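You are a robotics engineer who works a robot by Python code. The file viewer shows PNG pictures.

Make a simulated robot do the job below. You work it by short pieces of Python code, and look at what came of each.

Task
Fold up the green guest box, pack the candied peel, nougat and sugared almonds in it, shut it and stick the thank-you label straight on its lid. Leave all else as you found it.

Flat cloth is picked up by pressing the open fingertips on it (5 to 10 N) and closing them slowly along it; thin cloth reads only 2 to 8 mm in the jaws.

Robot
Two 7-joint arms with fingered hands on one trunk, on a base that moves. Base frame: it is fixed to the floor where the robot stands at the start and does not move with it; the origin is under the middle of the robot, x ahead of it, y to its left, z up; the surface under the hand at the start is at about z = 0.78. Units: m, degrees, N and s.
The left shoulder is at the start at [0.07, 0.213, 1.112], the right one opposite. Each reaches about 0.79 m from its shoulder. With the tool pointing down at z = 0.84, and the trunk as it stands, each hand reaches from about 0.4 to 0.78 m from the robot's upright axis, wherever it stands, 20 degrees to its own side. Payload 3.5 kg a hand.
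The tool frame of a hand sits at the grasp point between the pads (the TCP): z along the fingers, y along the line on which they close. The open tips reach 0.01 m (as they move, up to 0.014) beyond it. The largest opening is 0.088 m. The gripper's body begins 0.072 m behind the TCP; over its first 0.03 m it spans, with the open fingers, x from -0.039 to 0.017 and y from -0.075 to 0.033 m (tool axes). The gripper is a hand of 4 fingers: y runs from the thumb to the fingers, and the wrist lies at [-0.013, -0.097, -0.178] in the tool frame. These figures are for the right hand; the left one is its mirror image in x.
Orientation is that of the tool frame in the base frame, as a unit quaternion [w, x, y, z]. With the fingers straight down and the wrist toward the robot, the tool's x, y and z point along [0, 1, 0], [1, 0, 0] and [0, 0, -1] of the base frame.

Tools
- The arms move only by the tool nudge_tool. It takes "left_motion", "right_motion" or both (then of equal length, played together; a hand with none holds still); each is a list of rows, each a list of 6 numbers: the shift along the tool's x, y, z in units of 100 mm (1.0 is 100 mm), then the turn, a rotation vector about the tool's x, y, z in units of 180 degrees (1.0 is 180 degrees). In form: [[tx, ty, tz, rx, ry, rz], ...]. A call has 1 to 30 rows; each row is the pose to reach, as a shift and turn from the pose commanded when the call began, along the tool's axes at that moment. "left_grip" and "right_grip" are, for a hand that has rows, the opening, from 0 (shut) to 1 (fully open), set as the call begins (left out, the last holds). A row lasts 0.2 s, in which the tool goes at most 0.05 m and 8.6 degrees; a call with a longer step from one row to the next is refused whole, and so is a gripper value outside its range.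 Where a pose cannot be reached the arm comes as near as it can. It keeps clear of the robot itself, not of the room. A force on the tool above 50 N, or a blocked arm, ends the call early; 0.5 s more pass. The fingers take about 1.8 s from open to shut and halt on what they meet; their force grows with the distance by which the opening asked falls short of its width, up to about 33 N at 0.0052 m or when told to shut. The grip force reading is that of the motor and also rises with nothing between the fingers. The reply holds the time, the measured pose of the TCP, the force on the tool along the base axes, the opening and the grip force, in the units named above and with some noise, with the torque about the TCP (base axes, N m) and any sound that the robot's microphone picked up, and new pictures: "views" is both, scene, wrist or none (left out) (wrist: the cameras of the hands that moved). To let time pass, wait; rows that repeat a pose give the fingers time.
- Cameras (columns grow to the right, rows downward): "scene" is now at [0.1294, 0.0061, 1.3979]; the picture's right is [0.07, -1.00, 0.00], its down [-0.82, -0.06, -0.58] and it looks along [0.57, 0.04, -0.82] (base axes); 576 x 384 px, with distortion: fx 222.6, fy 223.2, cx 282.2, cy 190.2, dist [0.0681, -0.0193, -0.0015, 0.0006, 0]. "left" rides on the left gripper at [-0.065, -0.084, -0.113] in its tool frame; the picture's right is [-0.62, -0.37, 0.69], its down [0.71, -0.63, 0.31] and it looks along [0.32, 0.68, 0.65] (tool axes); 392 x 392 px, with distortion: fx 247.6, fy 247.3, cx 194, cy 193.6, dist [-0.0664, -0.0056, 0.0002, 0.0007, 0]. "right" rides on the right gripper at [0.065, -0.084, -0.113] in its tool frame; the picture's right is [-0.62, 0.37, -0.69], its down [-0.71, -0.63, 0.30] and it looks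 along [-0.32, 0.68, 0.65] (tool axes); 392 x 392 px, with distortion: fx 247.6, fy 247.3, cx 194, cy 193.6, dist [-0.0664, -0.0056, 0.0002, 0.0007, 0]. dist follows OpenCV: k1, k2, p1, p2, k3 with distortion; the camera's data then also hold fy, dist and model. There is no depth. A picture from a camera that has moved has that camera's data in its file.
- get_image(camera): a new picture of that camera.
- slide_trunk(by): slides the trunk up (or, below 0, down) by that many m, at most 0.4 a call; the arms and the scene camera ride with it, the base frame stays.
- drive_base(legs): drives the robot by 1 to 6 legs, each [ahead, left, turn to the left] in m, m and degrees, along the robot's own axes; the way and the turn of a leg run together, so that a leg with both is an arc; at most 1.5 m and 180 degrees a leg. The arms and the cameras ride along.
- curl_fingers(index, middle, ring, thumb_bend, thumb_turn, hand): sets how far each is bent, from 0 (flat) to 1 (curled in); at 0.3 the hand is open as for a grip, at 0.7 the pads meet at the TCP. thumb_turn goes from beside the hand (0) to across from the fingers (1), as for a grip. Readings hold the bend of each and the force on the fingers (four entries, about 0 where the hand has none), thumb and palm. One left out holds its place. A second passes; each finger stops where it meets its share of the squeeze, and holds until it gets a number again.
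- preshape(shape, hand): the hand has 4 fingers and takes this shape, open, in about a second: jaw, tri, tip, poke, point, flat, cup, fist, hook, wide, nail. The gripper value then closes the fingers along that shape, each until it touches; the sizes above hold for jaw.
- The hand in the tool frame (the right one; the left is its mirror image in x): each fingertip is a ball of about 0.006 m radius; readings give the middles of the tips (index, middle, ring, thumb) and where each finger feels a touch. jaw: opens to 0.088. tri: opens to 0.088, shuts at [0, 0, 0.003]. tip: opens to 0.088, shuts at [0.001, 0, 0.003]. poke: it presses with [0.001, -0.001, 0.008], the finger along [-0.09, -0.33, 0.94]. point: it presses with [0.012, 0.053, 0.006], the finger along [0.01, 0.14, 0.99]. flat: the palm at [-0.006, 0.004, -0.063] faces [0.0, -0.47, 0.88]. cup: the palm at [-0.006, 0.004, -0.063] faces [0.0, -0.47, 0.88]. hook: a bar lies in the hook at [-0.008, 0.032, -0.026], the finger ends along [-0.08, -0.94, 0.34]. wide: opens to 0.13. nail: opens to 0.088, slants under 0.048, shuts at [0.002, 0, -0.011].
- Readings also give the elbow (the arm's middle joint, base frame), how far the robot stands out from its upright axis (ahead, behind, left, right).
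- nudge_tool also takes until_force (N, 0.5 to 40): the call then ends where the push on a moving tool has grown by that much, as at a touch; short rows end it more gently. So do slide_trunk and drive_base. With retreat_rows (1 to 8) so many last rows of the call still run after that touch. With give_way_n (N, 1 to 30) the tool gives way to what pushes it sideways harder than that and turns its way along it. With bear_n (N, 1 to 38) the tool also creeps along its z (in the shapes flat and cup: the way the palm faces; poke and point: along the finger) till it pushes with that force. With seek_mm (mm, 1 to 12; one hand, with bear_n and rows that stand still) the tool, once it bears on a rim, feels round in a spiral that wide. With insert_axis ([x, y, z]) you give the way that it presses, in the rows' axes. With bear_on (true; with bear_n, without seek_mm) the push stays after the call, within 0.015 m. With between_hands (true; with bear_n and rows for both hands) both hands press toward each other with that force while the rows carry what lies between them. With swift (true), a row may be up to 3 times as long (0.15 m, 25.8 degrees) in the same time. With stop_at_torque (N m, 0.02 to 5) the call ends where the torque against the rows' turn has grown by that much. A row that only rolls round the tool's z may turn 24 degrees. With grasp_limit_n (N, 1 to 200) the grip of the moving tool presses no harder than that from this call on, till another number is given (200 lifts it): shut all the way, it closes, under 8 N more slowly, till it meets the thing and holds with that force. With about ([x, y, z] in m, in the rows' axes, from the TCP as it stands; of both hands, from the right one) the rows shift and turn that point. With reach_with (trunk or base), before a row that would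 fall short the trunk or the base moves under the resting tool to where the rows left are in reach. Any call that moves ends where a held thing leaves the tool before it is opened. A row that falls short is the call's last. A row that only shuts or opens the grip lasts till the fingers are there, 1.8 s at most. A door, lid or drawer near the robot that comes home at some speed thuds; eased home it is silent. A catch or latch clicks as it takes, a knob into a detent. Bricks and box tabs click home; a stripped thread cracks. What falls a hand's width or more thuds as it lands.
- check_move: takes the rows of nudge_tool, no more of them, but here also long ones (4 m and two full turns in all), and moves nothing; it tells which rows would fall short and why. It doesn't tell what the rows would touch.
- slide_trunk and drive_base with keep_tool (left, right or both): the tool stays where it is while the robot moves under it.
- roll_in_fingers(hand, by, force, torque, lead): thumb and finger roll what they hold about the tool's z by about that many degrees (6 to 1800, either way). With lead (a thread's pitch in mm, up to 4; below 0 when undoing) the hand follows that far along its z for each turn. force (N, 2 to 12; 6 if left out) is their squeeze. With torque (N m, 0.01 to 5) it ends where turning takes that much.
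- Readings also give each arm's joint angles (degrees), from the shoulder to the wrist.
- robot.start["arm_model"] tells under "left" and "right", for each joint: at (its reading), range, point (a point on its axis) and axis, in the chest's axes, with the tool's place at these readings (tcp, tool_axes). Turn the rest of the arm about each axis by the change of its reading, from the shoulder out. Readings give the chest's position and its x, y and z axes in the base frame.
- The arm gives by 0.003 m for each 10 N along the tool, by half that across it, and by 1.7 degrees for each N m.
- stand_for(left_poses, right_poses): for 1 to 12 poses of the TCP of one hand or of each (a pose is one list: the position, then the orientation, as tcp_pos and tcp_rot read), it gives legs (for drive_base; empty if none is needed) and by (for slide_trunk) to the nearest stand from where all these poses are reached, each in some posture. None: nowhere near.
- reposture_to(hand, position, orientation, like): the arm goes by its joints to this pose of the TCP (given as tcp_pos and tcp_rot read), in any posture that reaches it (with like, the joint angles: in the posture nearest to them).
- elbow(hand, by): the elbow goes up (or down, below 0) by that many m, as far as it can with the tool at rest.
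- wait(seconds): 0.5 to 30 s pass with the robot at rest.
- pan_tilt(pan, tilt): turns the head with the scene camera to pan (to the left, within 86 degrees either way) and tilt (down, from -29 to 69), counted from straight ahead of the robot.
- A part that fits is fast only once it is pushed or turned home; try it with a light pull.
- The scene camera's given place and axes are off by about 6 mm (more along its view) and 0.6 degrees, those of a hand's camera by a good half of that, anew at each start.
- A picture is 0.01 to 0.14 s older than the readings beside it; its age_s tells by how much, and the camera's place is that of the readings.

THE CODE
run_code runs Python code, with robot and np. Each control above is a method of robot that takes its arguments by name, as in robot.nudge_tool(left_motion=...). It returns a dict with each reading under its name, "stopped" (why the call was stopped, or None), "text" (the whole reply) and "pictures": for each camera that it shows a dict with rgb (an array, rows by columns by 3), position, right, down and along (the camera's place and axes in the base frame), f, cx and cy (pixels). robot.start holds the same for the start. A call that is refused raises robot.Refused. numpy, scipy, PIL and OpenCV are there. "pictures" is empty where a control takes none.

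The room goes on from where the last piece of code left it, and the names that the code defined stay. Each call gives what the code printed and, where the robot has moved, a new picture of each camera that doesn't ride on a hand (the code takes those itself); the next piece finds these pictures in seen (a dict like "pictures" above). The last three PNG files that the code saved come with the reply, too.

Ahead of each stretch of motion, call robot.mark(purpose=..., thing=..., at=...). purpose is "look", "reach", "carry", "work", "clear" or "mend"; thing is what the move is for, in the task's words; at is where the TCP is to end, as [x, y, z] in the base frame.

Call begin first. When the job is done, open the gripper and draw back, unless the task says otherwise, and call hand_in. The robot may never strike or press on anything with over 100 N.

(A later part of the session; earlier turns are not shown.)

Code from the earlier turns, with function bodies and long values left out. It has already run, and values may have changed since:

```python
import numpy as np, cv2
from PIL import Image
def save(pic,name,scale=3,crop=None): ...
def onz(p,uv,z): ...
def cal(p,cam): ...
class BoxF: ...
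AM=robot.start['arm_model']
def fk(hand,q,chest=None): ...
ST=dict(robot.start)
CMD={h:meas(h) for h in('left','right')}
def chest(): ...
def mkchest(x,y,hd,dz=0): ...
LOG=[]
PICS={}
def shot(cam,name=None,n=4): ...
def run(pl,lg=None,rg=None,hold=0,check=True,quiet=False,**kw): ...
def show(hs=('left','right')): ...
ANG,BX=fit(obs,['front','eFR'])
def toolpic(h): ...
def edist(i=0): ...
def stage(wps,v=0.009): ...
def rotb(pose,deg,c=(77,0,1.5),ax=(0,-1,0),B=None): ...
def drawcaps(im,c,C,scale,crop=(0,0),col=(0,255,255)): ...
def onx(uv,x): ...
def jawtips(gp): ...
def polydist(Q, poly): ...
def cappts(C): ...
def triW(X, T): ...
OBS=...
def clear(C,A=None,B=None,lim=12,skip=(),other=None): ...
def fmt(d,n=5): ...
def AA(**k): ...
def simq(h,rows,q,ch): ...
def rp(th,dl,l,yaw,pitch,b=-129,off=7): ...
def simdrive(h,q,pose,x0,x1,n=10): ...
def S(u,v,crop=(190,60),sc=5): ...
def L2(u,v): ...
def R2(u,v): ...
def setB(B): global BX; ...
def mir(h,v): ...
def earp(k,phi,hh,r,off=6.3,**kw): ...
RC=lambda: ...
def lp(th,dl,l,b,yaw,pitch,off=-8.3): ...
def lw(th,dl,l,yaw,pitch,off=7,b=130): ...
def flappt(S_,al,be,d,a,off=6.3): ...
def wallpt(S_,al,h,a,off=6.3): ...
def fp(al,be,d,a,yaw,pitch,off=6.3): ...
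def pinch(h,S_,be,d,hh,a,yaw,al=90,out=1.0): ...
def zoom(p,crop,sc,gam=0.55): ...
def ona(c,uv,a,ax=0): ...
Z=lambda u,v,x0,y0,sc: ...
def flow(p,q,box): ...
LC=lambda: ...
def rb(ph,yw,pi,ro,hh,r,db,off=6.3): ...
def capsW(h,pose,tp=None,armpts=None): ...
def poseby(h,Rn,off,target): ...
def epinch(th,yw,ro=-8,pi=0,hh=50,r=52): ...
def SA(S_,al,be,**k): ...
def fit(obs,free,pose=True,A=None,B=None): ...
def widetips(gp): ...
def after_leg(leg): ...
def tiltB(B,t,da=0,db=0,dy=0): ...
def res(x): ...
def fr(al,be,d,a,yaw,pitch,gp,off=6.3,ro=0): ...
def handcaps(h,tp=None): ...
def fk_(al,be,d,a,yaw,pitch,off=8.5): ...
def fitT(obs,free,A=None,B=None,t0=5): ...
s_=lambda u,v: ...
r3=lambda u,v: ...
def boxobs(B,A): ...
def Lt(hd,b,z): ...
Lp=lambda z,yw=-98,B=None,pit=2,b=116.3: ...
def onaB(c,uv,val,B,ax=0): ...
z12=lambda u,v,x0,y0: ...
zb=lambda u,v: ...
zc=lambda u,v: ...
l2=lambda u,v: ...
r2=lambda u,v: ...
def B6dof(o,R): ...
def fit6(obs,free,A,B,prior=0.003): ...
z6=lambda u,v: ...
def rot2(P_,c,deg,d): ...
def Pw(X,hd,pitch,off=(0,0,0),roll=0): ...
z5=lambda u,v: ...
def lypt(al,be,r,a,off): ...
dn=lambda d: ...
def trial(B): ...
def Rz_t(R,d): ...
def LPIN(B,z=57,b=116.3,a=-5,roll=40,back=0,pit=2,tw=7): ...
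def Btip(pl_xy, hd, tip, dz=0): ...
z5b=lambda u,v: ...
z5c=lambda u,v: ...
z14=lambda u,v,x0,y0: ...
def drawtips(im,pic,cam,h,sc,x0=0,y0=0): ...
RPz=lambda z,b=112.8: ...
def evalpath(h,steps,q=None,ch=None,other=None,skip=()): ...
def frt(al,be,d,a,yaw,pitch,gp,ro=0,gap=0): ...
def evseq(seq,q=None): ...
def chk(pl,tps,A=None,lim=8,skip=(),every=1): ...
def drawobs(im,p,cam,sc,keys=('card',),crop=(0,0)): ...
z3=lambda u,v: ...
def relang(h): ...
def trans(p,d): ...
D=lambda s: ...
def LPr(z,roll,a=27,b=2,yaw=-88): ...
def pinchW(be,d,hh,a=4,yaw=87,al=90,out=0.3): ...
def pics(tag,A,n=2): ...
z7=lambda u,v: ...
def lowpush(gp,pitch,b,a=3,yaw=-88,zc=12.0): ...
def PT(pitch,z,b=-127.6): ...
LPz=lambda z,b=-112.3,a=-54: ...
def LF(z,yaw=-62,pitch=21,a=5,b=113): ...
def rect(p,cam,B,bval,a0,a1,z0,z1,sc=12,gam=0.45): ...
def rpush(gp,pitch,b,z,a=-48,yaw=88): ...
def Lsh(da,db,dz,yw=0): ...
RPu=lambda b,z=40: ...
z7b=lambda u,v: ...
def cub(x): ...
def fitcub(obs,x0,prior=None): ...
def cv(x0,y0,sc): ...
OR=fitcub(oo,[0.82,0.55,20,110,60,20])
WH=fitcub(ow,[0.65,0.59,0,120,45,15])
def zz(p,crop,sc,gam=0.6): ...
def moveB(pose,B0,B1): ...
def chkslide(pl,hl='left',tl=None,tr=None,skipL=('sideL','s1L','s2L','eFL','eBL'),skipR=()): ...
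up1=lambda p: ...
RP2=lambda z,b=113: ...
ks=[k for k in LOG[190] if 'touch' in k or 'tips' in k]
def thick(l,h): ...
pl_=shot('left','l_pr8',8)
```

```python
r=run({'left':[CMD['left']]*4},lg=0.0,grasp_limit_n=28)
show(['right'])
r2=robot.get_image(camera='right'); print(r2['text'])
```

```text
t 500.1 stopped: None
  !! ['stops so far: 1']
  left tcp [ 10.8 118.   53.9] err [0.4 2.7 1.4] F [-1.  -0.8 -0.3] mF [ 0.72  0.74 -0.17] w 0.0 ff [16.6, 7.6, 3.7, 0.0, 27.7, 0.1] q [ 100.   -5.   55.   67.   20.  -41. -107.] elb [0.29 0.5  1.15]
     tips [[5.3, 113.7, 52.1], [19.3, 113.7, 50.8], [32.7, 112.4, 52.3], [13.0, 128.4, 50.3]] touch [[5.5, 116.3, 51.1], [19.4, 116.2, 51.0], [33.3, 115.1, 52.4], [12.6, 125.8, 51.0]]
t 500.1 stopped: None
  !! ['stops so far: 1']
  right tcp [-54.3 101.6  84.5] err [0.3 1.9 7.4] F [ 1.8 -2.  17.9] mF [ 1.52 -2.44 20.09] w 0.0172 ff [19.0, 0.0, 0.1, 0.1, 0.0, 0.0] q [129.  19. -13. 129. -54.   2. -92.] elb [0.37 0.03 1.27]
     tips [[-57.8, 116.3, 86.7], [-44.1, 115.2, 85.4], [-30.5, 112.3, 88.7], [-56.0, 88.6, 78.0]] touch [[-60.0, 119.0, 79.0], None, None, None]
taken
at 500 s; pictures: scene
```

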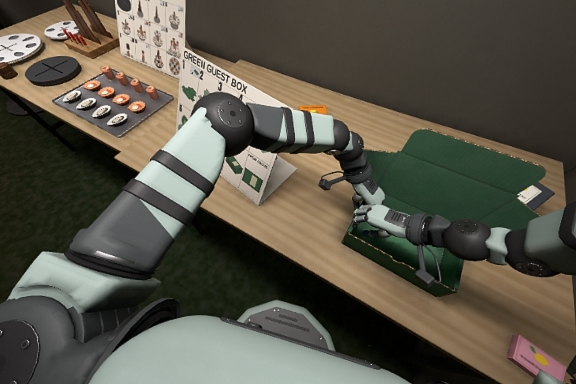

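```python
for i in range(105,160):
    l=LOG[i]
    def hs(h):
        if h+'_tcp_pos' not in l: return '-'
        t=l.get(h+'_touch'); th=''
        if t and t[3] and (t[0] or t[1]): th='th%.1f'%(((t[0] or t[1])[1]-t[3][1])*1000)
        return '%s w%.3f F%s ff%s %s'%(np.round(l[h+'_tcp_pos'],3),l[h+'_grip_width'],np.round(l[h+'_ft_force'],0),np.round(l[h+'_finger forces'],0),th)
    print(i,l['time_s'],'L',hs('left'),'| R',hs('right'))
```

```text
0. -2.  1.] ff[0. 1. 0. 0. 0. 0.]  | R [ 0.414 -0.018  0.847] w0.129 F[-0. -2.  7.] ff[0. 0. 0. 0. 7. 0.] 
110 307.8 L [0.345 0.166 0.843] w0.049 F[-0. -0.  1.] ff[0. 1. 0. 0. 0. 0.]  | R [ 0.414 -0.018  0.848] w0.110 F[ 0. -1.  7.] ff[0. 0. 0. 0. 7. 0.] 
111 308.7 L [0.345 0.166 0.845] w0.049 F[1. 0. 1.] ff[0. 0. 0. 0. 0. 0.]  | R [ 0.415 -0.016  0.864] w0.108 F[1. 0. 0.] ff[0. 0. 0. 0. 0. 0.] 
112 312.5 L [0.345 0.164 0.845] w0.048 F[1. 0. 0.] ff[0. 0. 0. 0. 0. 0.]  | R [ 0.479 -0.016  0.844] w0.039 F[-0.  0.  1.] ff[0. 0. 0. 0. 0. 0.] 
113 314.4 L [0.345 0.164 0.845] w0.049 F[ 1. -1. -0.] ff[1. 0. 0. 0. 0. 0.]  | R [ 0.479 -0.016  0.844] w0.002 F[-1.  1.  0.] ff[0. 1. 2. 0. 2. 0.] th4.8
114 316.1 L [0.345 0.164 0.845] w0.049 F[0. 1. 1.] ff[0. 0. 0. 0. 0. 0.]  | R [ 0.47  -0.019  0.835] w0.001 F[-1.  0.  1.] ff[ 6.  4.  1.  0. 11.  0.] th2.5
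115 317.1 L [0.345 0.162 0.841] w0.048 F[-1.  1.  2.] ff[0. 1. 0. 0. 1. 0.] th51.4 | R [ 0.47  -0.019  0.836] w0.001 F[-1.  0.  1.] ff[ 6.  4.  1.  0. 10.  0.] th3.7
116 318.9 L [0.342 0.166 0.834] w0.029 F[-1.  1.  0.] ff[2. 0. 0. 0. 3. 0.] th25.3 | R [ 0.47  -0.019  0.835] w0.001 F[ 0. -1. -0.] ff[ 7.  4.  0.  0. 11.  0.] th3.4
117 320.1 L [0.34  0.172 0.832] w0.017 F[ 0. -0. -1.] ff[2. 1. 0. 0. 3. 0.] th13.3 | R [ 0.47  -0.019  0.835] w0.001 F[-0.  1.  0.] ff[ 6.  3.  1.  0. 11.  0.] th2.8
118 322.4 L [0.339 0.173 0.832] w0.013 F[-1.  1. -0.] ff[ 8.  4.  1.  0. 14.  0.] th9.3 | R [ 0.47  -0.019  0.835] w0.001 F[ 2. -1.  0.] ff[ 7.  2.  1.  0. 11.  0.] th4.3
119 323.2 L [0.339 0.173 0.832] w0.010 F[ 0.  0. -1.] ff[15.  8.  4.  0. 28.  0.] th8.3 | R [ 0.47  -0.019  0.835] w0.001 F[2. 0. 1.] ff[ 8.  2.  1.  0. 11.  0.] th4.3
120 324.9 L [0.363 0.296 0.832] w0.009 F[0. 0. 0.] ff[15.  8.  4.  0. 28.  0.] th8.8 | R [0.495 0.105 0.835] w0.001 F[ 1. -1.  1.] ff[ 8.  1.  1.  0. 11.  0.] th4.6
121 326.5 L [0.362 0.296 0.832] w0.009 F[-0. -0. -0.] ff[16.  8.  3.  0. 27.  0.] th8.1 | R [0.492 0.104 0.835] w0.027 F[ 0. -0.  0.] ff[0. 0. 0. 0. 0. 0.] 
122 329.1 L [0.362 0.296 0.832] w0.009 F[ 0. -1.  1.] ff[17.  7.  3.  0. 27.  0.] th9.4 | R [0.522 0.12  0.941] w0.027 F[-0.  0. -0.] ff[0. 0. 0. 0. 0. 0.] 
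123 331.8 L [0.362 0.296 0.832] w0.009 F[-1.  1.  0.] ff[17.  7.  3.  0. 27.  0.] th8.3 | R [ 0.43  -0.102  0.804] w0.027 F[ 0. -1.  0.] ff[0. 0. 0. 0. 0. 0.] 
124 333.5 L [0.359 0.302 0.83 ] w0.009 F[-1. -2.  2.] ff[16.  7.  4.  0. 26.  0.] th9.9 | R [ 0.43  -0.102  0.803] w0.027 F[-1. -0.  0.] ff[0. 0. 0. 0. 0. 0.] 
125 334.7 L [0.356 0.307 0.828] w0.010 F[-0. -1.  7.] ff[16.  8.  4.  0. 26.  0.] th10.6 | R [ 0.43  -0.102  0.803] w0.027 F[ 1.  0. -1.] ff[0. 0. 0. 0. 0. 0.] 
126 337.0 L [0.355 0.308 0.828] w0.009 F[0. 1. 7.] ff[18.  6.  3.  0. 25.  0.] th9.5 | R [ 0.473 -0.075  0.802] w0.130 F[-0. -0. -0.] ff[0. 1. 0. 0. 0. 0.] 
127 338.6 L [0.363 0.298 0.829] w0.008 F[-0.  1.  4.] ff[18.  5.  1.  0. 24.  0.] th9.1 | R [ 0.486 -0.064  0.806] w0.129 F[-0. -1. -1.] ff[0. 1. 0. 0. 0. 0.] 
128 340.0 L [0.356 0.307 0.826] w0.009 F[-2. -0.  6.] ff[19.  6.  2.  0. 26.  0.] th10.0 | R [ 0.486 -0.064  0.805] w0.130 F[ 0. -1.  1.] ff[0. 0. 0. 0. 0. 0.] 
129 341.7 L [0.362 0.301 0.827] w0.009 F[-1. -0.  5.] ff[18.  5.  1.  0. 25.  0.] th10.8 | R [ 0.544 -0.038  0.808] w0.130 F[-0. -0. -1.] ff[1. 0. 0. 0. 0. 0.] 
130 342.7 L [0.361 0.3   0.836] w0.023 F[-0. -0.  0.] ff[1. 0. 0. 0. 0. 0.] th21.6 | R [ 0.544 -0.038  0.808] w0.130 F[ 0.  1. -1.] ff[0. 0. 0. 0. 0. 0.] 
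131 344.6 L [0.362 0.301 0.835] w0.013 F[-0.  1.  0.] ff[13.  6.  3.  0. 22.  0.] th9.8 | R [ 0.544 -0.038  0.807] w0.129 F[0. 0. 0.] ff[0. 0. 0. 0. 0. 0.] 
132 346.6 L [0.362 0.296 0.828] w0.011 F[-5.  2. 16.] ff[12.  8.  4.  0. 26.  0.] th9.4 | R [ 0.543 -0.039  0.808] w0.130 F[-0. -1. -0.] ff[0. 0. 0. 0. 0. 1.] 
133 348.2 L [0.368 0.289 0.829] w0.011 F[-4.  6. 14.] ff[14.  8.  1.  0. 26.  0.] th10.0 | R [ 0.497 -0.037  0.848] w0.130 F[ 1. -2. -0.] ff[2. 0. 0. 0. 0. 0.] 
134 351.9 L [0.401 0.187 0.792] w0.033 F[ 1. -1.  3.] ff[2. 0. 0. 0. 1. 0.] th48.0 | R [ 0.498 -0.037  0.848] w0.130 F[-0.  0. -1.] ff[0. 0. 0. 0. 0. 0.] 
135 353.7 L [0.398 0.187 0.792] w0.032 F[ 0. -1.  4.] ff[1. 0. 0. 0. 3. 0.] th47.9 | R [ 0.495 -0.037  0.848] w0.130 F[ 1.  0. -0.] ff[0. 0. 0. 0. 0. 0.] 
136 356.8 L [0.402 0.188 0.794] w0.032 F[-0.  3. 17.] ff[12.  0.  0.  0.  5.  0.] th48.2 | R [0.637 0.03  0.816] w0.033 F[ 1. -2. -1.] ff[2. 0. 0. 0. 0. 0.] 
137 358.1 L [0.402 0.187 0.794] w0.030 F[-1.  3. 24.] ff[ 6.  0.  0.  0. 18.  0.] th46.7 | R [0.635 0.064 0.816] w0.033 F[ 2. -1. -1.] ff[2. 0. 0. 0. 0. 0.] 
138 359.3 L [0.401 0.186 0.793] w0.031 F[-1.  3. 22.] ff[ 8.  0.  0.  0. 15.  0.] th46.8 | R [0.616 0.089 0.815] w0.033 F[ 1.  0. -1.] ff[2. 0. 0. 0. 0. 0.] 
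139 364.1 L [0.375 0.204 0.888] w0.039 F[-0. -0.  1.] ff[0. 0. 0. 0. 0. 0.]  | R [ 0.536 -0.059  1.007] w0.033 F[0. 0. 0.] ff[0. 0. 0. 0. 0. 0.] 
140 365.7 L [0.349 0.175 0.864] w0.050 F[ 0.  0. -0.] ff[0. 0. 0. 0. 0. 0.]  | R [ 0.536 -0.059  1.007] w0.033 F[-0. -0.  1.] ff[0. 0. 0. 0. 0. 0.] 
141 367.5 L [0.337 0.173 0.864] w0.027 F[0. 1. 0.] ff[1. 0. 0. 0. 2. 0.] th25.2 | R [ 0.536 -0.059  1.007] w0.033 F[-0.  0. -1.] ff[0. 0. 0. 0. 0. 0.] 
142 369.3 L [0.337 0.172 0.864] w0.011 F[ 1. -0.  0.] ff[ 7.  8.  2.  0. 17.  0.] th11.2 | R [ 0.536 -0.059  1.007] w0.033 F[0. 0. 0.] ff[0. 0. 0. 0. 0. 0.] 
143 371.6 L [0.326 0.115 0.88 ] w0.008 F[ 0. -0. -1.] ff[11.  8.  2.  0. 21.  0.] th11.0 | R [ 0.536 -0.059  1.007] w0.033 F[ 0. -1.  0.] ff[0. 0. 0. 0. 0. 0.] 
144 372.8 L [0.319 0.083 0.872] w0.009 F[ 1. -2. 11.] ff[12. 13.  1.  0. 24.  0.] th11.6 | R [ 0.536 -0.06   1.007] w0.033 F[-1. -0.  0.] ff[0. 0. 0. 0. 0. 0.] 
145 376.3 L [0.402 0.3   0.846] w0.007 F[-1. -0.  1.] ff[ 9. 12.  3.  0. 24.  0.] th11.1 | R [ 0.536 -0.059  1.007] w0.033 F[-0.  1.  0.] ff[0. 0. 0. 0. 0. 0.] 
146 377.8 L [0.414 0.303 0.834] w0.017 F[1. 1. 1.] ff[0. 1. 1. 0. 1. 0.] th12.5 | R [0.463 0.044 0.977] w0.000 F[-1.  0.  0.] ff[0. 0. 0. 0. 0. 0.] 
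147 380.9 L [0.414 0.303 0.833] w0.012 F[ 0. -0.  0.] ff[2. 2. 0. 0. 5. 0.] th9.4 | R [0.361 0.261 0.886] w0.000 F[ 0.  0. -1.] ff[0. 0. 0. 0. 0. 0.] 
148 382.0 L [0.414 0.303 0.833] w0.010 F[ 0.  0. -0.] ff[4. 4. 1. 0. 8. 0.] th9.6 | R [0.37  0.256 0.875] w0.013 F[ 0. -0. -1.] ff[0. 0. 0. 0. 0. 0.] 
149 383.9 L [0.414 0.303 0.833] w0.008 F[-1.  1.  2.] ff[ 4.  4.  0.  0. 10.  0.] th10.0 | R [0.368 0.259 0.869] w0.013 F[ 0. -2.  5.] ff[2. 3. 0. 0. 0. 0.] 
150 386.7 L [0.414 0.302 0.833] w0.008 F[ 0. -1.  2.] ff[4. 4. 1. 0. 9. 0.] th11.2 | R [0.537 0.096 0.882] w0.028 F[-1. -0. -0.] ff[0. 0. 0. 0. 0. 0.] 
151 388.0 L [0.414 0.302 0.834] w0.007 F[-0. -1.  2.] ff[4. 4. 1. 0. 9. 0.] th9.8 | R [0.546 0.103 0.84 ] w0.028 F[-0.  0.  0.] ff[0. 0. 0. 0. 0. 0.] 
152 389.9 L [0.414 0.302 0.834] w0.007 F[ 1. -0.  1.] ff[4. 4. 1. 0. 9. 0.] th10.7 | R [0.545 0.103 0.84 ] w0.000 F[-1.  2. -0.] ff[12.  5.  4.  0. 20.  0.] th2.0
153 391.2 L [0.414 0.302 0.834] w0.007 F[ 2. -2.  2.] ff[5. 5. 1. 0. 8. 0.] th9.0 | R [0.539 0.1   0.833] w0.000 F[-1.  1.  5.] ff[14.  5.  4.  0. 20.  0.] th4.0
154 392.1 L [0.414 0.302 0.833] w0.006 F[ 1. -0.  2.] ff[ 7.  6.  2.  0. 13.  0.] th9.9 | R [0.539 0.099 0.834] w0.005 F[-0.  0.  0.] ff[0. 0. 0. 0. 0. 0.] 
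155 393.9 L [0.414 0.302 0.833] w0.006 F[ 0. -0.  2.] ff[ 6.  5.  1.  0. 13.  0.] th9.7 | R [0.485 0.072 0.839] w0.027 F[-0. -0. -0.] ff[0. 0. 0. 0. 0. 0.] 
156 395.4 L [0.414 0.302 0.833] w0.007 F[-0.  1.  2.] ff[ 6.  5.  1.  0. 14.  0.] th10.8 | R [0.485 0.071 0.839] w0.000 F[-0. -2. -1.] ff[10.  6.  4.  0. 20.  0.] th2.6
157 396.8 L [0.414 0.303 0.834] w0.006 F[2. 2. 1.] ff[ 6.  5.  1.  0. 13.  0.] th9.5 | R [0.488 0.074 0.834] w0.000 F[-4. -4. 11.] ff[11.  8.  5.  0. 26.  0.] th3.2
158 399.9 L [0.414 0.303 0.832] w0.006 F[-1. -0.  2.] ff[ 7.  5.  1.  0. 13.  0.] th9.6 | R [0.371 0.26  0.876] w0.017 F[ 0. -1. -0.] ff[0. 0. 0. 0. 0. 0.] 
159 401.7 L [0.414 0.304 0.831] w0.006 F[1. 2. 0.] ff[ 7.  5.  1.  0. 14.  0.] th10.1 | R [0.37  0.26  0.865] w0.016 F[-1. -3. 25.] ff[ 7. 19.  0.  0.  0.  0.]
at 500 s; pictures: none, as the robot has not moved
```

```python
Image.fromarray(zoom(PICS['r_sl'],(130,50,330,200),7,0.8)).save('a.png')
Image.fromarray(zoom(PICS['r_pr8'],(135,50,360,200),6,0.8)).save('b.png')
print(ST['text'])
print(AM['left']['range'])
```

```text
time_s: 500.1
left_tcp_pos: [0.4633, 0.2435, 0.8339]
left_tcp_rot: [0.007, 0.998, -0.069, -0.002]
left_ft_force: [-1.0, -0.8, -0.3]
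left_mean force: [0.74, 0.72, -0.17]
left_ft_torque: [0.02, -0.03, -0.01]
left_grip_width: 0.0
left_gripper_force: 28.0
left_shape: jaw
left_bend: [0.7, 0.7, 0.71, 0.67, 1.0]
left_finger forces: [16.6, 7.6, 3.7, 0.0, 27.7, 0.1]
left_fingertips: [[-0.005, 0.0048, 0.0019], [0.009, 0.0033, 0.0031], [0.0224, 0.0031, 0.0016], [0.0011, -0.0107, 0.0034]]
left_touch: [[-0.005, 0.0022, 0.0028], [0.0088, 0.0008, 0.0029], [0.0227, 0.0004, 0.0014], [0.001, -0.008, 0.0028]]
left_joint angles: [100.0, -5.4, 54.6, 66.7, 19.8, -41.4, -106.8]
left_elbow: [0.2875, 0.4967, 1.1539]
right_tcp_pos: [0.3978, 0.229, 0.8645]
right_tcp_rot: [0.007, 0.066, 0.986, 0.151]
right_ft_force: [1.7, -2.0, 17.9]
right_mean force: [1.45, -2.48, 20.09]
right_ft_torque: [0.34, 0.15, -0.03]
right_grip_width: 0.0172
right_gripper_force: 0.0
right_shape: wide
right_bend: [0.63, 0.63, 0.63, 0.62, 1.0]
right_finger forces: [19.0, 0.0, 0.1, 0.1, 0.0, 0.0]
right_fingertips: [[0.005, 0.0142, 0.0022], [-0.0087, 0.0142, 0.0034], [-0.0225, 0.0138, -0.0002], [0.0003, -0.0145, 0.0023]]
right_touch: [[0.0074, 0.0143, 0.0103], -, -, -]
right_joint angles: [128.6, 18.9, -13.3, 129.0, -53.5, 2.0, -91.6]
right_elbow: [0.3671, 0.0253, 1.2725]
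left joints allow a turn about the tool's z of: [30.0, -110.0]
trunk travel left (down, up): [-0.684, 0.156]
robot x, y, heading: [-0.013, 0.2385, 16.0]
stands out: [0.557, 0.265, 0.271, 0.379]
chest position: [-0.0119, 0.24, 1.1196]
chest axes: [[0.9607, 0.2776, -0.002], [-0.2776, 0.9607, 0.0012], [0.0023, -0.0006, 1.0]]
head pan, tilt: [14.0, 58.1]
stops so far: 1
[[-66.0, 170.0], [-23.0, 147.0], [-147.0, 147.0], [2.0, 144.0], [-84.0, 84.0], [-115.0, 115.0], [-172.0, 172.0]]
at 500 s; pictures: a.png, b.png
```

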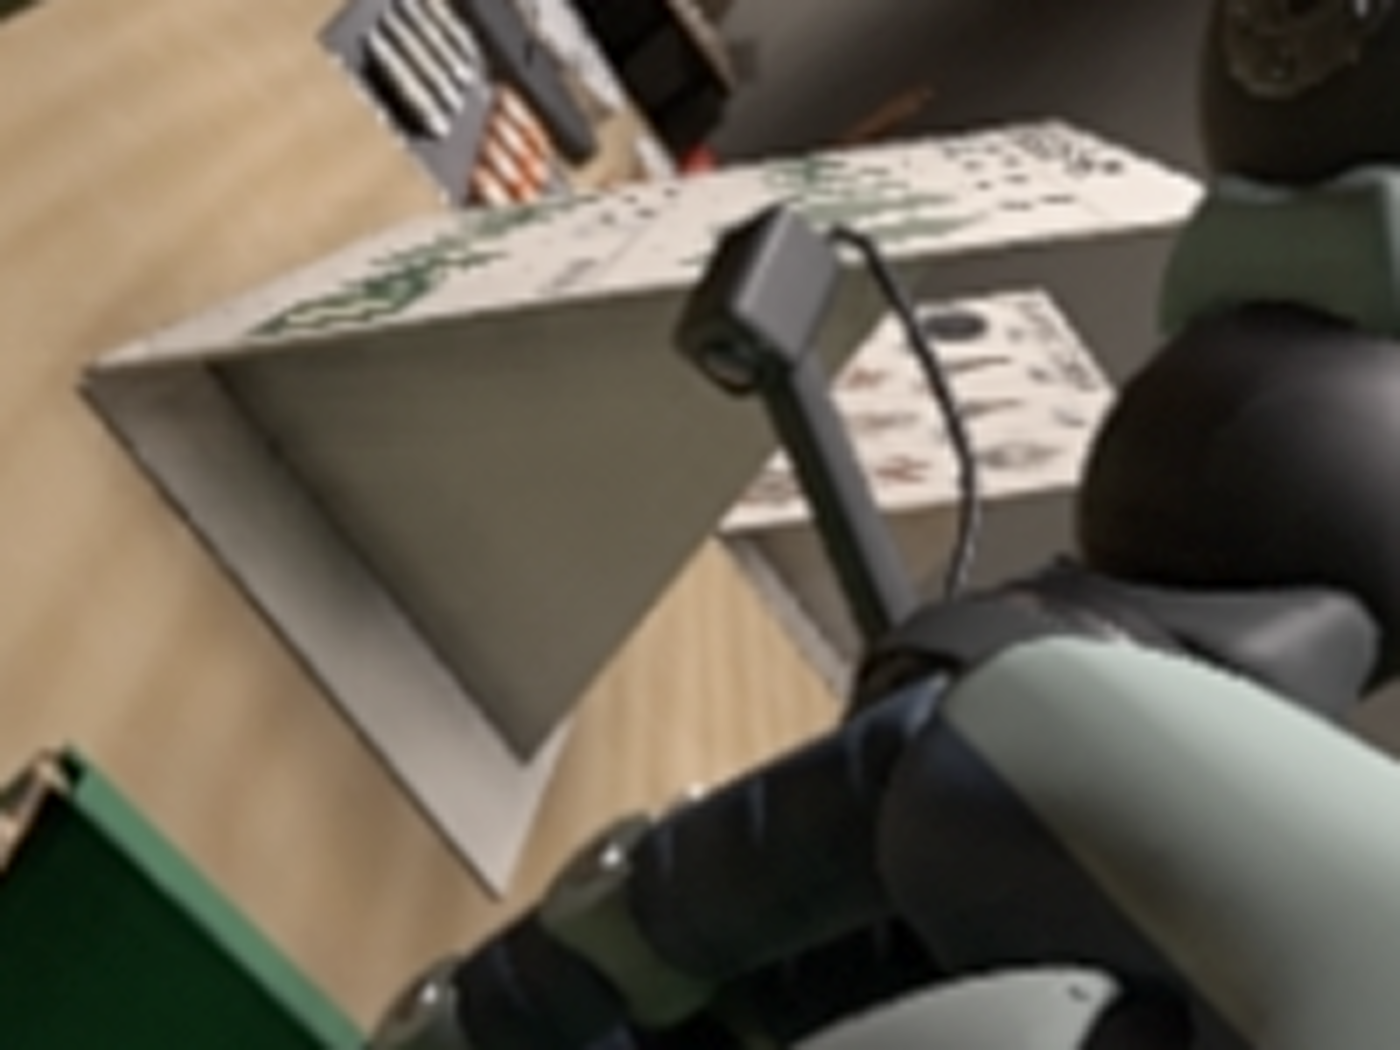

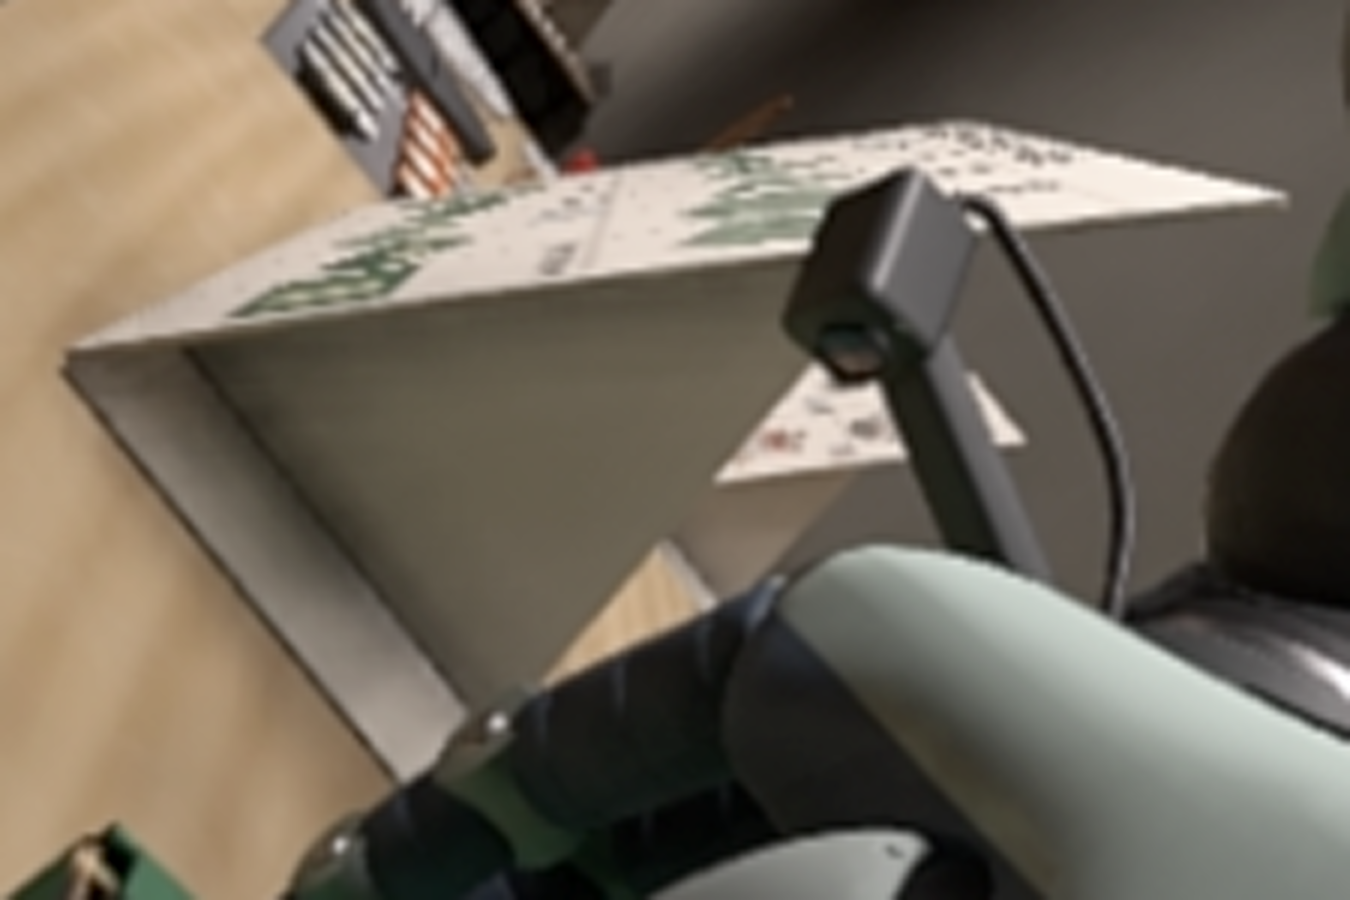

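```python
c=cal(PICS['r_sl'],'right'); k=cv(130,50,7)
g0=onz(c,k(527,765),0.784); g1=onz(c,k(208,365),0.784); b0=onz(c,k(500,900),0.781); b1=onz(c,k(80,387),0.781); b2=onz(c,k(570,720),0.783)
print(g0,g1,b0,b1,b2)
g0=np.ravel(g0);g1=np.ravel(g1)
hd=np.degrees(np.arctan2(*(g0-g1)[1::-1])); GB=BoxF(g0[0],g0[1],hd,0.78); print(hd)
for uv in[(720,520),(920,260)]:
    X=onaB(c,k(*uv),0,GB,1); print(X,GB.w(X/1000))
c2=cal(PICS['r_pr8'],'right'); k2=cv(135,50,6)
ps=shot('scene','s_card',4); save(ps,'a.png',6,(160,30,340,220))
```

```text
[[0.5499129  0.56837011 0.784     ]] [[0.38517504 0.59607925 0.784     ]] [[0.54602816 0.48434714 0.781     ]] [[0.35851877 0.51768016 0.781     ]] [[0.57302171 0.63520867 0.783     ]]
-9.547859189315682
[-3.06949338e+01  1.13686838e-13  1.05443202e+02] [0.51964317 0.57346152 0.8854432 ]
[-59.33009798   0.         195.68965982] [0.49140468 0.57821128 0.97568966]
at 500 s; pictures: a.png
```

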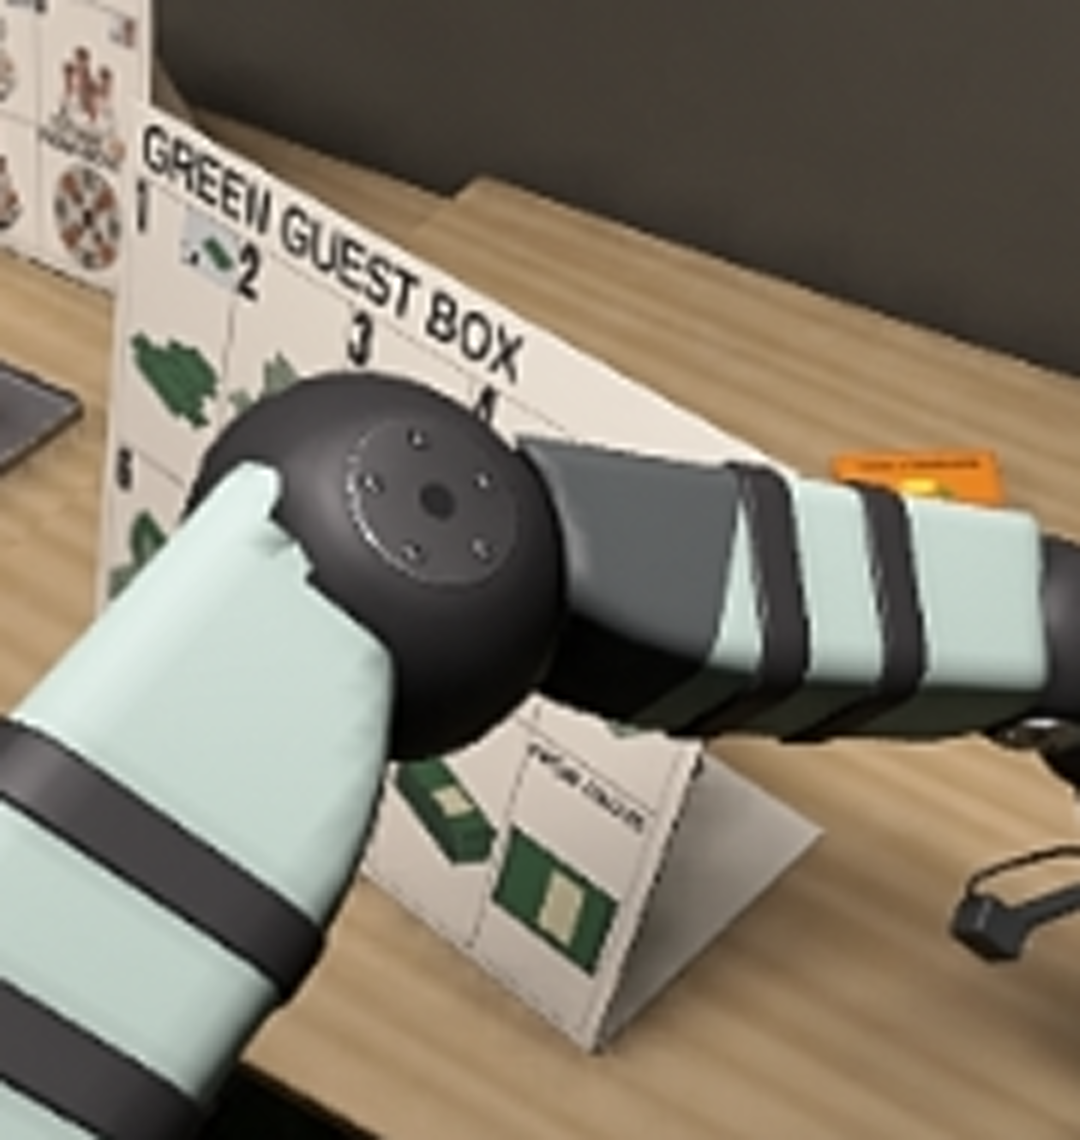

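```python
OBS.pop('cardb')
OBS['gusset']=[(0.385,0.596,0.784),(0.550,0.568,0.784),(0.486,0.579,0.995)]
OBS['plate']=[(0.358,0.517,0.784),(0.546,0.483,0.784),(0.620,0.89,0.784),(0.432,0.925,0.784)]
k=[x for x in ST if x.startswith('robot x')][0]; print(k)
last=None
for l in LOG:
    v=l.get(k)
    if v is not None and (last is None or np.abs(np.array(v)-last).max()>0.01 and (np.abs(np.array(v)[:2]-last[:2]).max()>0.01 or abs(v[2]-last[2])>1)): print(l['time_s'],v,l.get('stands out'),l.get('chest position')); last=np.array(v)
print(OR,WH)
print([k for k in PICS][:200])
save(PICS['s_card'],'a.png',3)
```

```text
robot x, y, heading
4.9 [-0.0662, 0.1295, 6.1] [0.594, 0.265, 0.46, 0.291] [-0.0627, 0.1302, 1.1122]
70.1 [-0.0133, 0.1373, 10.1] [0.784, 0.265, 0.303, 0.269] [-0.0082, 0.1375, 1.1121]
182.5 [-0.0825, 0.1248, 10.2] [0.772, 0.265, 0.292, 0.266] [-0.083, 0.1239, 1.1104]
324.9 [-0.0671, 0.2479, 10.4] [0.553, 0.265, 0.332, 0.421] [-0.0608, 0.2484, 1.1169]
353.7 [-0.0129, 0.2385, 16.0] [0.48, 0.265, 0.274, 0.6] [-0.0108, 0.239, 1.1178]
[  0.83043883   0.56253963  32.22706223 109.92392913  55.07631328
  13.83532735] [  0.66054028   0.60435118   1.43457093 122.56596502  41.03307433
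  12.83800151]
['S0', 'S1', 'S2', 'L0', 'R0', 'R1', 'S3', 'L1', 'R2', 'L2', 'S4', 'R3', 'R4', 'R5', 'R6', 'R7', 'R8', 'R9', 'R10', 'R11', 'S5', 'R12', 'S6', 'R13', 'S7', 'R14', 'S8', 'R15', 'R16', 'S9', 'R17', 'R18', 'S10', 'R19', 'L3', 'S11', 'R20', 'R21', 'R22', 'R23', 'R24', 'S12', 'R25', 'R26', 'R27', 'R28', 'R29', 'S13', 'R30', 'R31', 'R32', 'S14', 'R33', 'S15', 'R34', 'S16', 'R35', 'S17', 's40', 'l40', 'r40', 's41', 's42', 'l42', 'r42', 's43', 'l43', 'r43', 's44', 'l44', 'r44', 'l45', 's45', 'l46', 's46', 'r46', 'l47', 's47', 'r47', 's48', 'l48', 's49', 'l49', 's50', 'l50', 'r50', 's51', 'l51', 'r51', 's52', 'l52', 'r52', 'l53', 's53', 'l54', 's54', 'l55', 's55', 'l56', 's56', 'r56', 'l57', 's57', 'r57', 'l58', 's58', 'r58', 'l59', 'r59', 's59', 's60', 'r60', 's61', 's62', 'r62', 's63', 'r63', 'r64', 'l64', 's65', 'r65', 'l65', 's66', 'r66', 'l66', 's67', 'r67', 'l67', 'l68', 'r68', 'l69', 'r69', 's69', 'r70', 's71', 's72', 'r72', 'l72', 's73', 'r73', 's74', 'r74', 's75', 'r75', 'c2s0', 'c2l0', 'c2r0', 'c2s1', 'c2r1', 'c2s2', 'c2r2', 'c2s3', 'c2r3', 'c2s4', 'c2l4', 'c2s5', 'c2l5', 'c2s6', 'c2l6', 'c2r6', 'c2s7', 'c2r7', 'c2l7', 'c2s8', 'c2r8', 'c2l8', 'c2s9', 'c2s10', 'c2s11', 'c2r11', 'c2s12', 'c2r12', 'c2s13', 'c2s14', 'c2l14', 'c2s15', 'c2l15', 'c2s16', 'c2l16', 'c2s17', 'c2l17', 'c2s18', 'c2l18', 'c2s19', 'c2l19', 'c2s20', 'c2l20', 'c2r20', 'c2r21', 'c2l21', 'c2r22', 'c2l22', 'c2r23', 'c2l23', 'c2s23', 'c2r24', 'c2l24', 'c2r25', 'c2l25', 'c2r26']
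at 500 s; pictures: a.png
```

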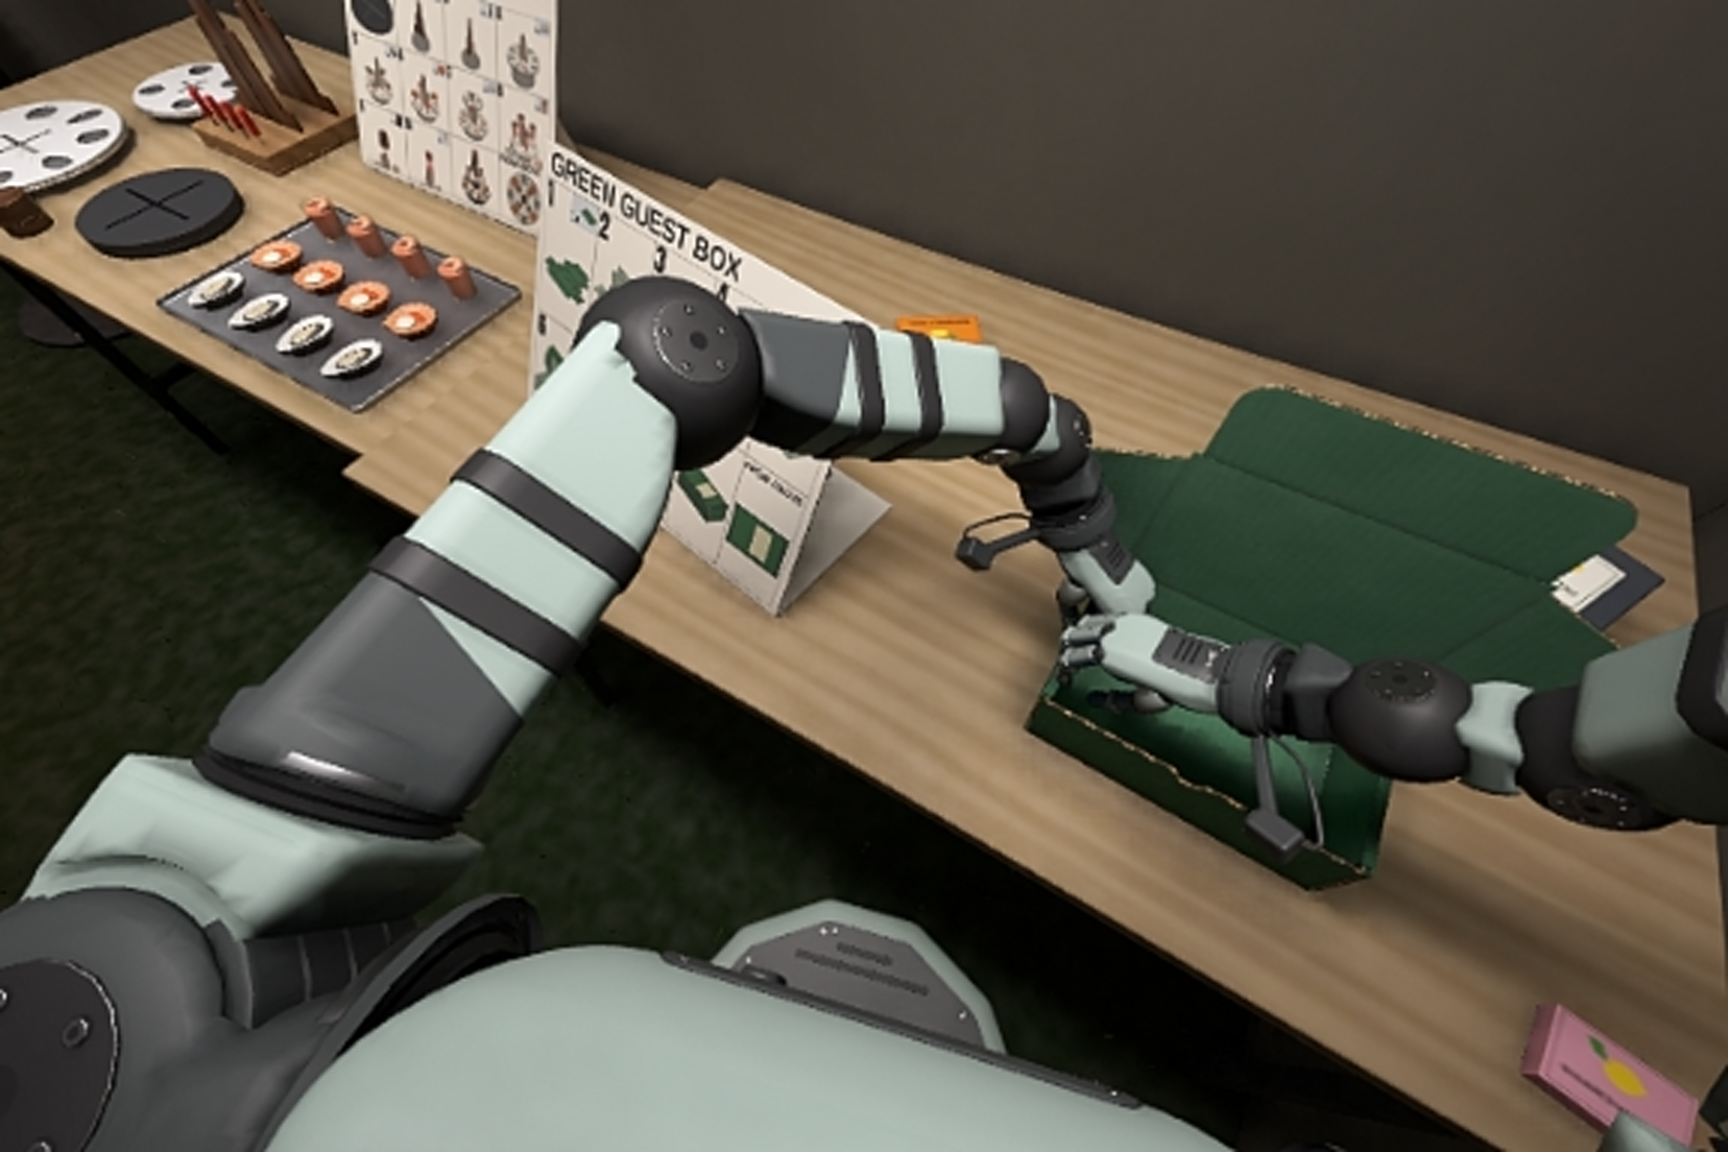

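```python
cs=cal(PICS['s_card'],'scene')
print('foot',onz(cs,(606/3,700/3),0.0),onz(cs,(228/3,450/3),0.0),'base corner',onz(cs,(830/3,900/3),0.3))
for g_ in(0,0.3,0.45,0.6,0.7,0.8,1): print(g_,np.round(jawtips(g_),1).tolist())
_M={}
for h in('left','right'):
    m=AM[h]; ax=np.array(m['axis'],float); ax/=np.linalg.norm(ax,axis=1)[:,None]
    K=np.array([[[0,-a[2],a[1]],[a[2],0,-a[0]],[-a[1],a[0],0]] for a in ax])
    _M[h]=(ax,K,K@K,np.array(m['point'],float),np.array(m['at'],float),np.array(m['tcp'],float),np.array(m['tool_axes'],float).T,*np.array(m['range'],float).T)
def fk2(h,q,ch):
    ax,K,K2,pt,at,tcp,Rt,lo,hi=_M[h]; th=np.radians(q-at); Rs=np.eye(3)+np.sin(th)[:,None,None]*K+(1-np.cos(th))[:,None,None]*K2
    R=ch[1].copy(); t=np.array(ch[0],float); pts=np.empty((7,3)); axs=np.empty((7,3))
    for i in range(7):
        pts[i]=R@pt[i]+t; axs[i]=R@ax[i]; R=R@Rs[i]; t=pts[i]-R@pt[i]
    return R@tcp+t,R@Rt,pts,axs
def rvec(R):
    v=np.array([R[2,1]-R[1,2],R[0,2]-R[2,0],R[1,0]-R[0,1]])/2; s=np.linalg.norm(v); c=(np.trace(R)-1)/2
    return v if s<1e-9 else v/s*np.arctan2(s,c)
def ik2(h,q,pose,ch,it=80):
    q=np.array(q,float); lo,hi=_M[h][-2:]
    for _ in range(it):
        p,R,pts,axs=fk2(h,q,ch); e=np.r_[pose[0]-p,0.2*rvec(pose[1]@R.T)]; en=np.linalg.norm(e)
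        if en<3e-4: break
        J=np.vstack([np.cross(axs,p-pts).T,0.2*axs.T])*np.pi/180
        w=np.clip(np.minimum(q-lo,hi-q)/20,0.05,1); Jw=J*w
        dq=w*(Jw.T@np.linalg.solve(Jw@Jw.T+1e-8*np.eye(6),e)); dq*=min(1,8/np.abs(dq).max()); q=np.clip(q+dq,lo,hi)
    return q,en,pts
def swivel(h,q,pose,ch,step=6,n=14):
    lo,hi=_M[h][-2:]; q,e,pts=ik2(h,q,pose,ch,150)
    if e>1e-3: return []
    out=[(q,pts)]
    for sg in(1,-1):
        qq=q.copy(); prev=None
        for k in range(n):
            p,R,pts,axs=fk2(h,qq,ch); J=np.vstack([np.cross(axs,p-pts).T,0.2*axs.T]); nv=np.linalg.svd(J)[2][-1]
            if prev is None: nv=nv*sg*np.sign(nv[2] or 1)
            elif nv@prev<0: nv=-nv
            prev=nv; q2,e,pts=ik2(h,np.clip(qq+nv*step/np.abs(nv).max(),lo,hi),pose,ch,20)
            if e>1e-3 or np.abs(q2-qq).max()<1: break
            qq=q2; out.append((qq,pts))
    return out
mg=lambda h,q: float(np.minimum(q-_M[h][-2],_M[h][-1]-q).min())
import time; t0=time.time(); print(np.abs(fk2('left',np.array(ST['left_joint angles']),chest())[0]-fk('left',ST['left_joint angles'],chest())[0]).max())
print(fk2('left',np.array(ST['left_joint angles']),chest())[2].round(3))
d=clear(capsW('left',CMD['left'],jawtips(0.1),fk('left',ST['left_joint angles'],chest())[2]),ANG); print(time.time()-t0)
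```

```text
foot [[0.32070461 1.01263307 0.        ]] [[0.37158556 2.3329003  0.        ]] base corner [[0.20464221 0.36867443 0.3       ]]
0 [[5.0, 6.0, 3.0], [-9.0, 6.0, 3.0], [-23.0, 6.0, 0.0], [0.0, -7.0, 3.0]]
0.3 [[5.0, 18.9, 4.8], [-9.0, 19.2, 5.1], [-23.0, 19.2, 2.1], [0.0, -19.9, 4.5]]
0.45 [[5.0, 25.4, 5.0], [-9.0, 25.8, 5.5], [-23.0, 25.8, 2.5], [0.0, -26.4, 4.6]]
0.6 [[5.0, 31.8, 4.8], [-9.0, 32.4, 5.4], [-23.0, 32.4, 2.4], [0.0, -32.8, 4.2]]
0.7 [[5.0, 36.1, 4.4], [-9.0, 36.8, 5.1], [-23.0, 36.8, 2.1], [0.0, -37.1, 3.7]]
0.8 [[5.0, 40.4, 3.8], [-9.0, 41.2, 4.6], [-23.0, 41.2, 1.6], [0.0, -41.4, 3.0]]
1 [[5.0, 49.0, 2.0], [-9.0, 50.0, 3.0], [-23.0, 50.0, 0.0], [0.0, -50.0, 1.0]]
2.220446049250313e-16
[[ 0.012  0.398  1.12 ]
 [-0.007  0.463  1.12 ]
 [ 0.079  0.479  1.136]
 [ 0.286  0.494  1.154]
 [ 0.445  0.366  1.062]
 [ 0.487  0.338  1.011]
 [ 0.483  0.305  0.967]]
0.007320404052734375
at 500 s; pictures: none, as the robot has not moved
```

```python
def gpose(K,s=0,roll=0,dyaw=0,z=0.0135,pitch=0):
    hd=K[2]; lg_=np.array([-np.sin(np.radians(hd)),np.cos(np.radians(hd)),0])
    return Pw(np.array([K[0],K[1],0.781+z])+lg_*s/1000,hd+dyaw,pitch,roll=roll)
def best(h,pose,ch,tp,seeds,skip=('table',),ret=False):
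    res=[]
    for q0 in seeds:
        sw=swivel(h,q0,pose,ch,step=10,n=8)
        for q,pts in sw:
            m=mg(h,q)
            if m<6: continue
            d=clear(capsW(h,pose,tp,pts),ANG,None,35,skip); d={k:v for k,v in d.items() if not(k[0] in('base','plate') and k[1][-1] in '23')}
            c=min(list(d.values())+[40]); res.append((min(c,m*2),c,m,q,next(iter(d),None)))
        if sw: break
    return max(res,key=lambda x:x[0]) if res else None
SL=[np.array([60,40,30,40,0,0,0.]),np.array([80,60,60,50,30,-20,-40.])]; SR=[np.array([60,40,-30,40,0,0,0.]),np.array([80,60,-60,50,-30,20,40.])]
print(fk2('right',SR[0],mkchest(0,0,0))[0],fk2('left',SL[0],mkchest(0,0,0))[0])
t0=time.time(); R_=[]
for h,seeds,hds,ys in(('left',SL,(-60,-45,-30,-15),(0.05,0.13,0.21,0.29)),('right',SR,(15,30,45,60),(0.29,0.37,0.45,0.53))):
  for x in(0.08,):
    for hd in hds:
      for y in ys:
        for dz in(0,0.08):
            ch=mkchest(x,y,hd,dz)
            o=best(h,gpose(OR,-15,0),ch,jawtips(0.7),seeds)
            if not o: continue
            w=best(h,gpose(WH,-20,20),ch,jawtips(0.55),seeds)
            f=lambda o:'-' if not o else 'c%.0f m%.0f %s'%(o[1],o[2],o[4])
            print(h,x,y,hd,dz,'O',f(o),'W',f(w))
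print(time.time()-t0)
```

```text
[ 0.27081433 -0.77055812  0.64125024] [0.47060978 0.50415704 0.54164128]
left 0.08 0.13 -60 0 O c40 m25 None W c7 m25 ('card', 'fore')
left 0.08 0.21 -60 0 O c40 m41 ('card', 'elbow') W c14 m23 ('card', 'fore')
left 0.08 0.21 -60 0.08 O c40 m44 None W c27 m39 ('card', 'fore')
left 0.08 0.29 -60 0 O c40 m40 ('card', 'upper') W c20 m26 ('card', 'fore')
left 0.08 0.29 -60 0.08 O c40 m45 ('card', 'elbow') W c28 m40 ('tuck', 'elbow')
left 0.08 0.13 -45 0 O c40 m40 ('card', 'elbow') W c12 m27 ('card', 'fore')
left 0.08 0.13 -45 0.08 O c40 m19 None W c19 m41 ('card', 'fore')
left 0.08 0.21 -45 0 O c40 m31 None W c14 m27 ('tuck', 'upper')
left 0.08 0.21 -45 0.08 O c40 m48 None W c24 m47 ('card', 'fore')
left 0.08 0.29 -45 0 O c40 m35 ('card', 'upper') W c19 m28 ('card', 'fore')
left 0.08 0.29 -45 0.08 O c40 m57 None W c25 m37 ('tuck', 'elbow')
left 0.08 0.13 -30 0 O c40 m38 ('card', 'fore') W c11 m33 ('card', 'fore')
left 0.08 0.21 -30 0 O c40 m54 ('card', 'elbow') W c12 m36 ('card', 'fore')
left 0.08 0.21 -30 0.08 O c40 m37 ('card', 'elbow') W c18 m34 ('card', 'fore')
left 0.08 0.29 -30 0 O c40 m52 ('card', 'upper') W c13 m15 ('card', 'fore')
left 0.08 0.29 -30 0.08 O c40 m45 None W c14 m14 ('card', 'fore')
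left 0.08 0.21 -15 0 O c7 m33 ('card', 'elbow') W c5 m11 ('card', 'fore')
left 0.08 0.29 -15 0 O c6 m32 ('card', 'elbow') W c-15 m23 ('card', 'fore')
right 0.08 0.45 30 0 O c40 m30 ('card', 'elbow') W c12 m44 ('card', 'fore')
right 0.08 0.53 30 0 O c40 m40 ('card', 'upper') W c17 m34 ('card', 'fore')
right 0.08 0.53 30 0.08 O c40 m34 ('card', 'elbow') W c23 m44 ('tuck', 'elbow')
right 0.08 0.29 45 0 O c40 m22 None W c7 m34 ('card', 'fore')
right 0.08 0.37 45 0 O c40 m38 None W c18 m33 ('card', 'fore')
right 0.08 0.37 45 0.08 O c40 m34 None W c27 m47 ('card', 'fore')
right 0.08 0.45 45 0 O c40 m44 None W c23 m31 ('card', 'fore')
right 0.08 0.45 45 0.08 O c40 m46 None W c31 m40 ('tuck', 'elbow')
right 0.08 0.53 45 0 O c40 m50 None W c23 m23 ('card', 'fore')
right 0.08 0.53 45 0.08 O c40 m53 None W c29 m33 ('card', 'fore')
right 0.08 0.29 60 0 O c40 m48 None W c16 m30 ('card', 'fore')
right 0.08 0.29 60 0.08 O c40 m39 None W c29 m42 ('card', 'fore')
right 0.08 0.37 60 0 O c40 m53 None W c25 m31 ('card', 'fore')
right 0.08 0.37 60 0.08 O c40 m56 None W c36 m40 ('card', 'fore')
right 0.08 0.45 60 0 O c40 m54 None W c28 m16 ('card', 'fore')
right 0.08 0.45 60 0.08 O c40 m56 None W c35 m31 ('card', 'fore')
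right 0.08 0.53 60 0 O c40 m44 None W c18 m16 ('card', 'fore')
right 0.08 0.53 60 0.08 O c40 m47 None W c27 m28 ('card', 'fore')
8.00765609741211
at 500 s; pictures: none, as the robot has not moved
```

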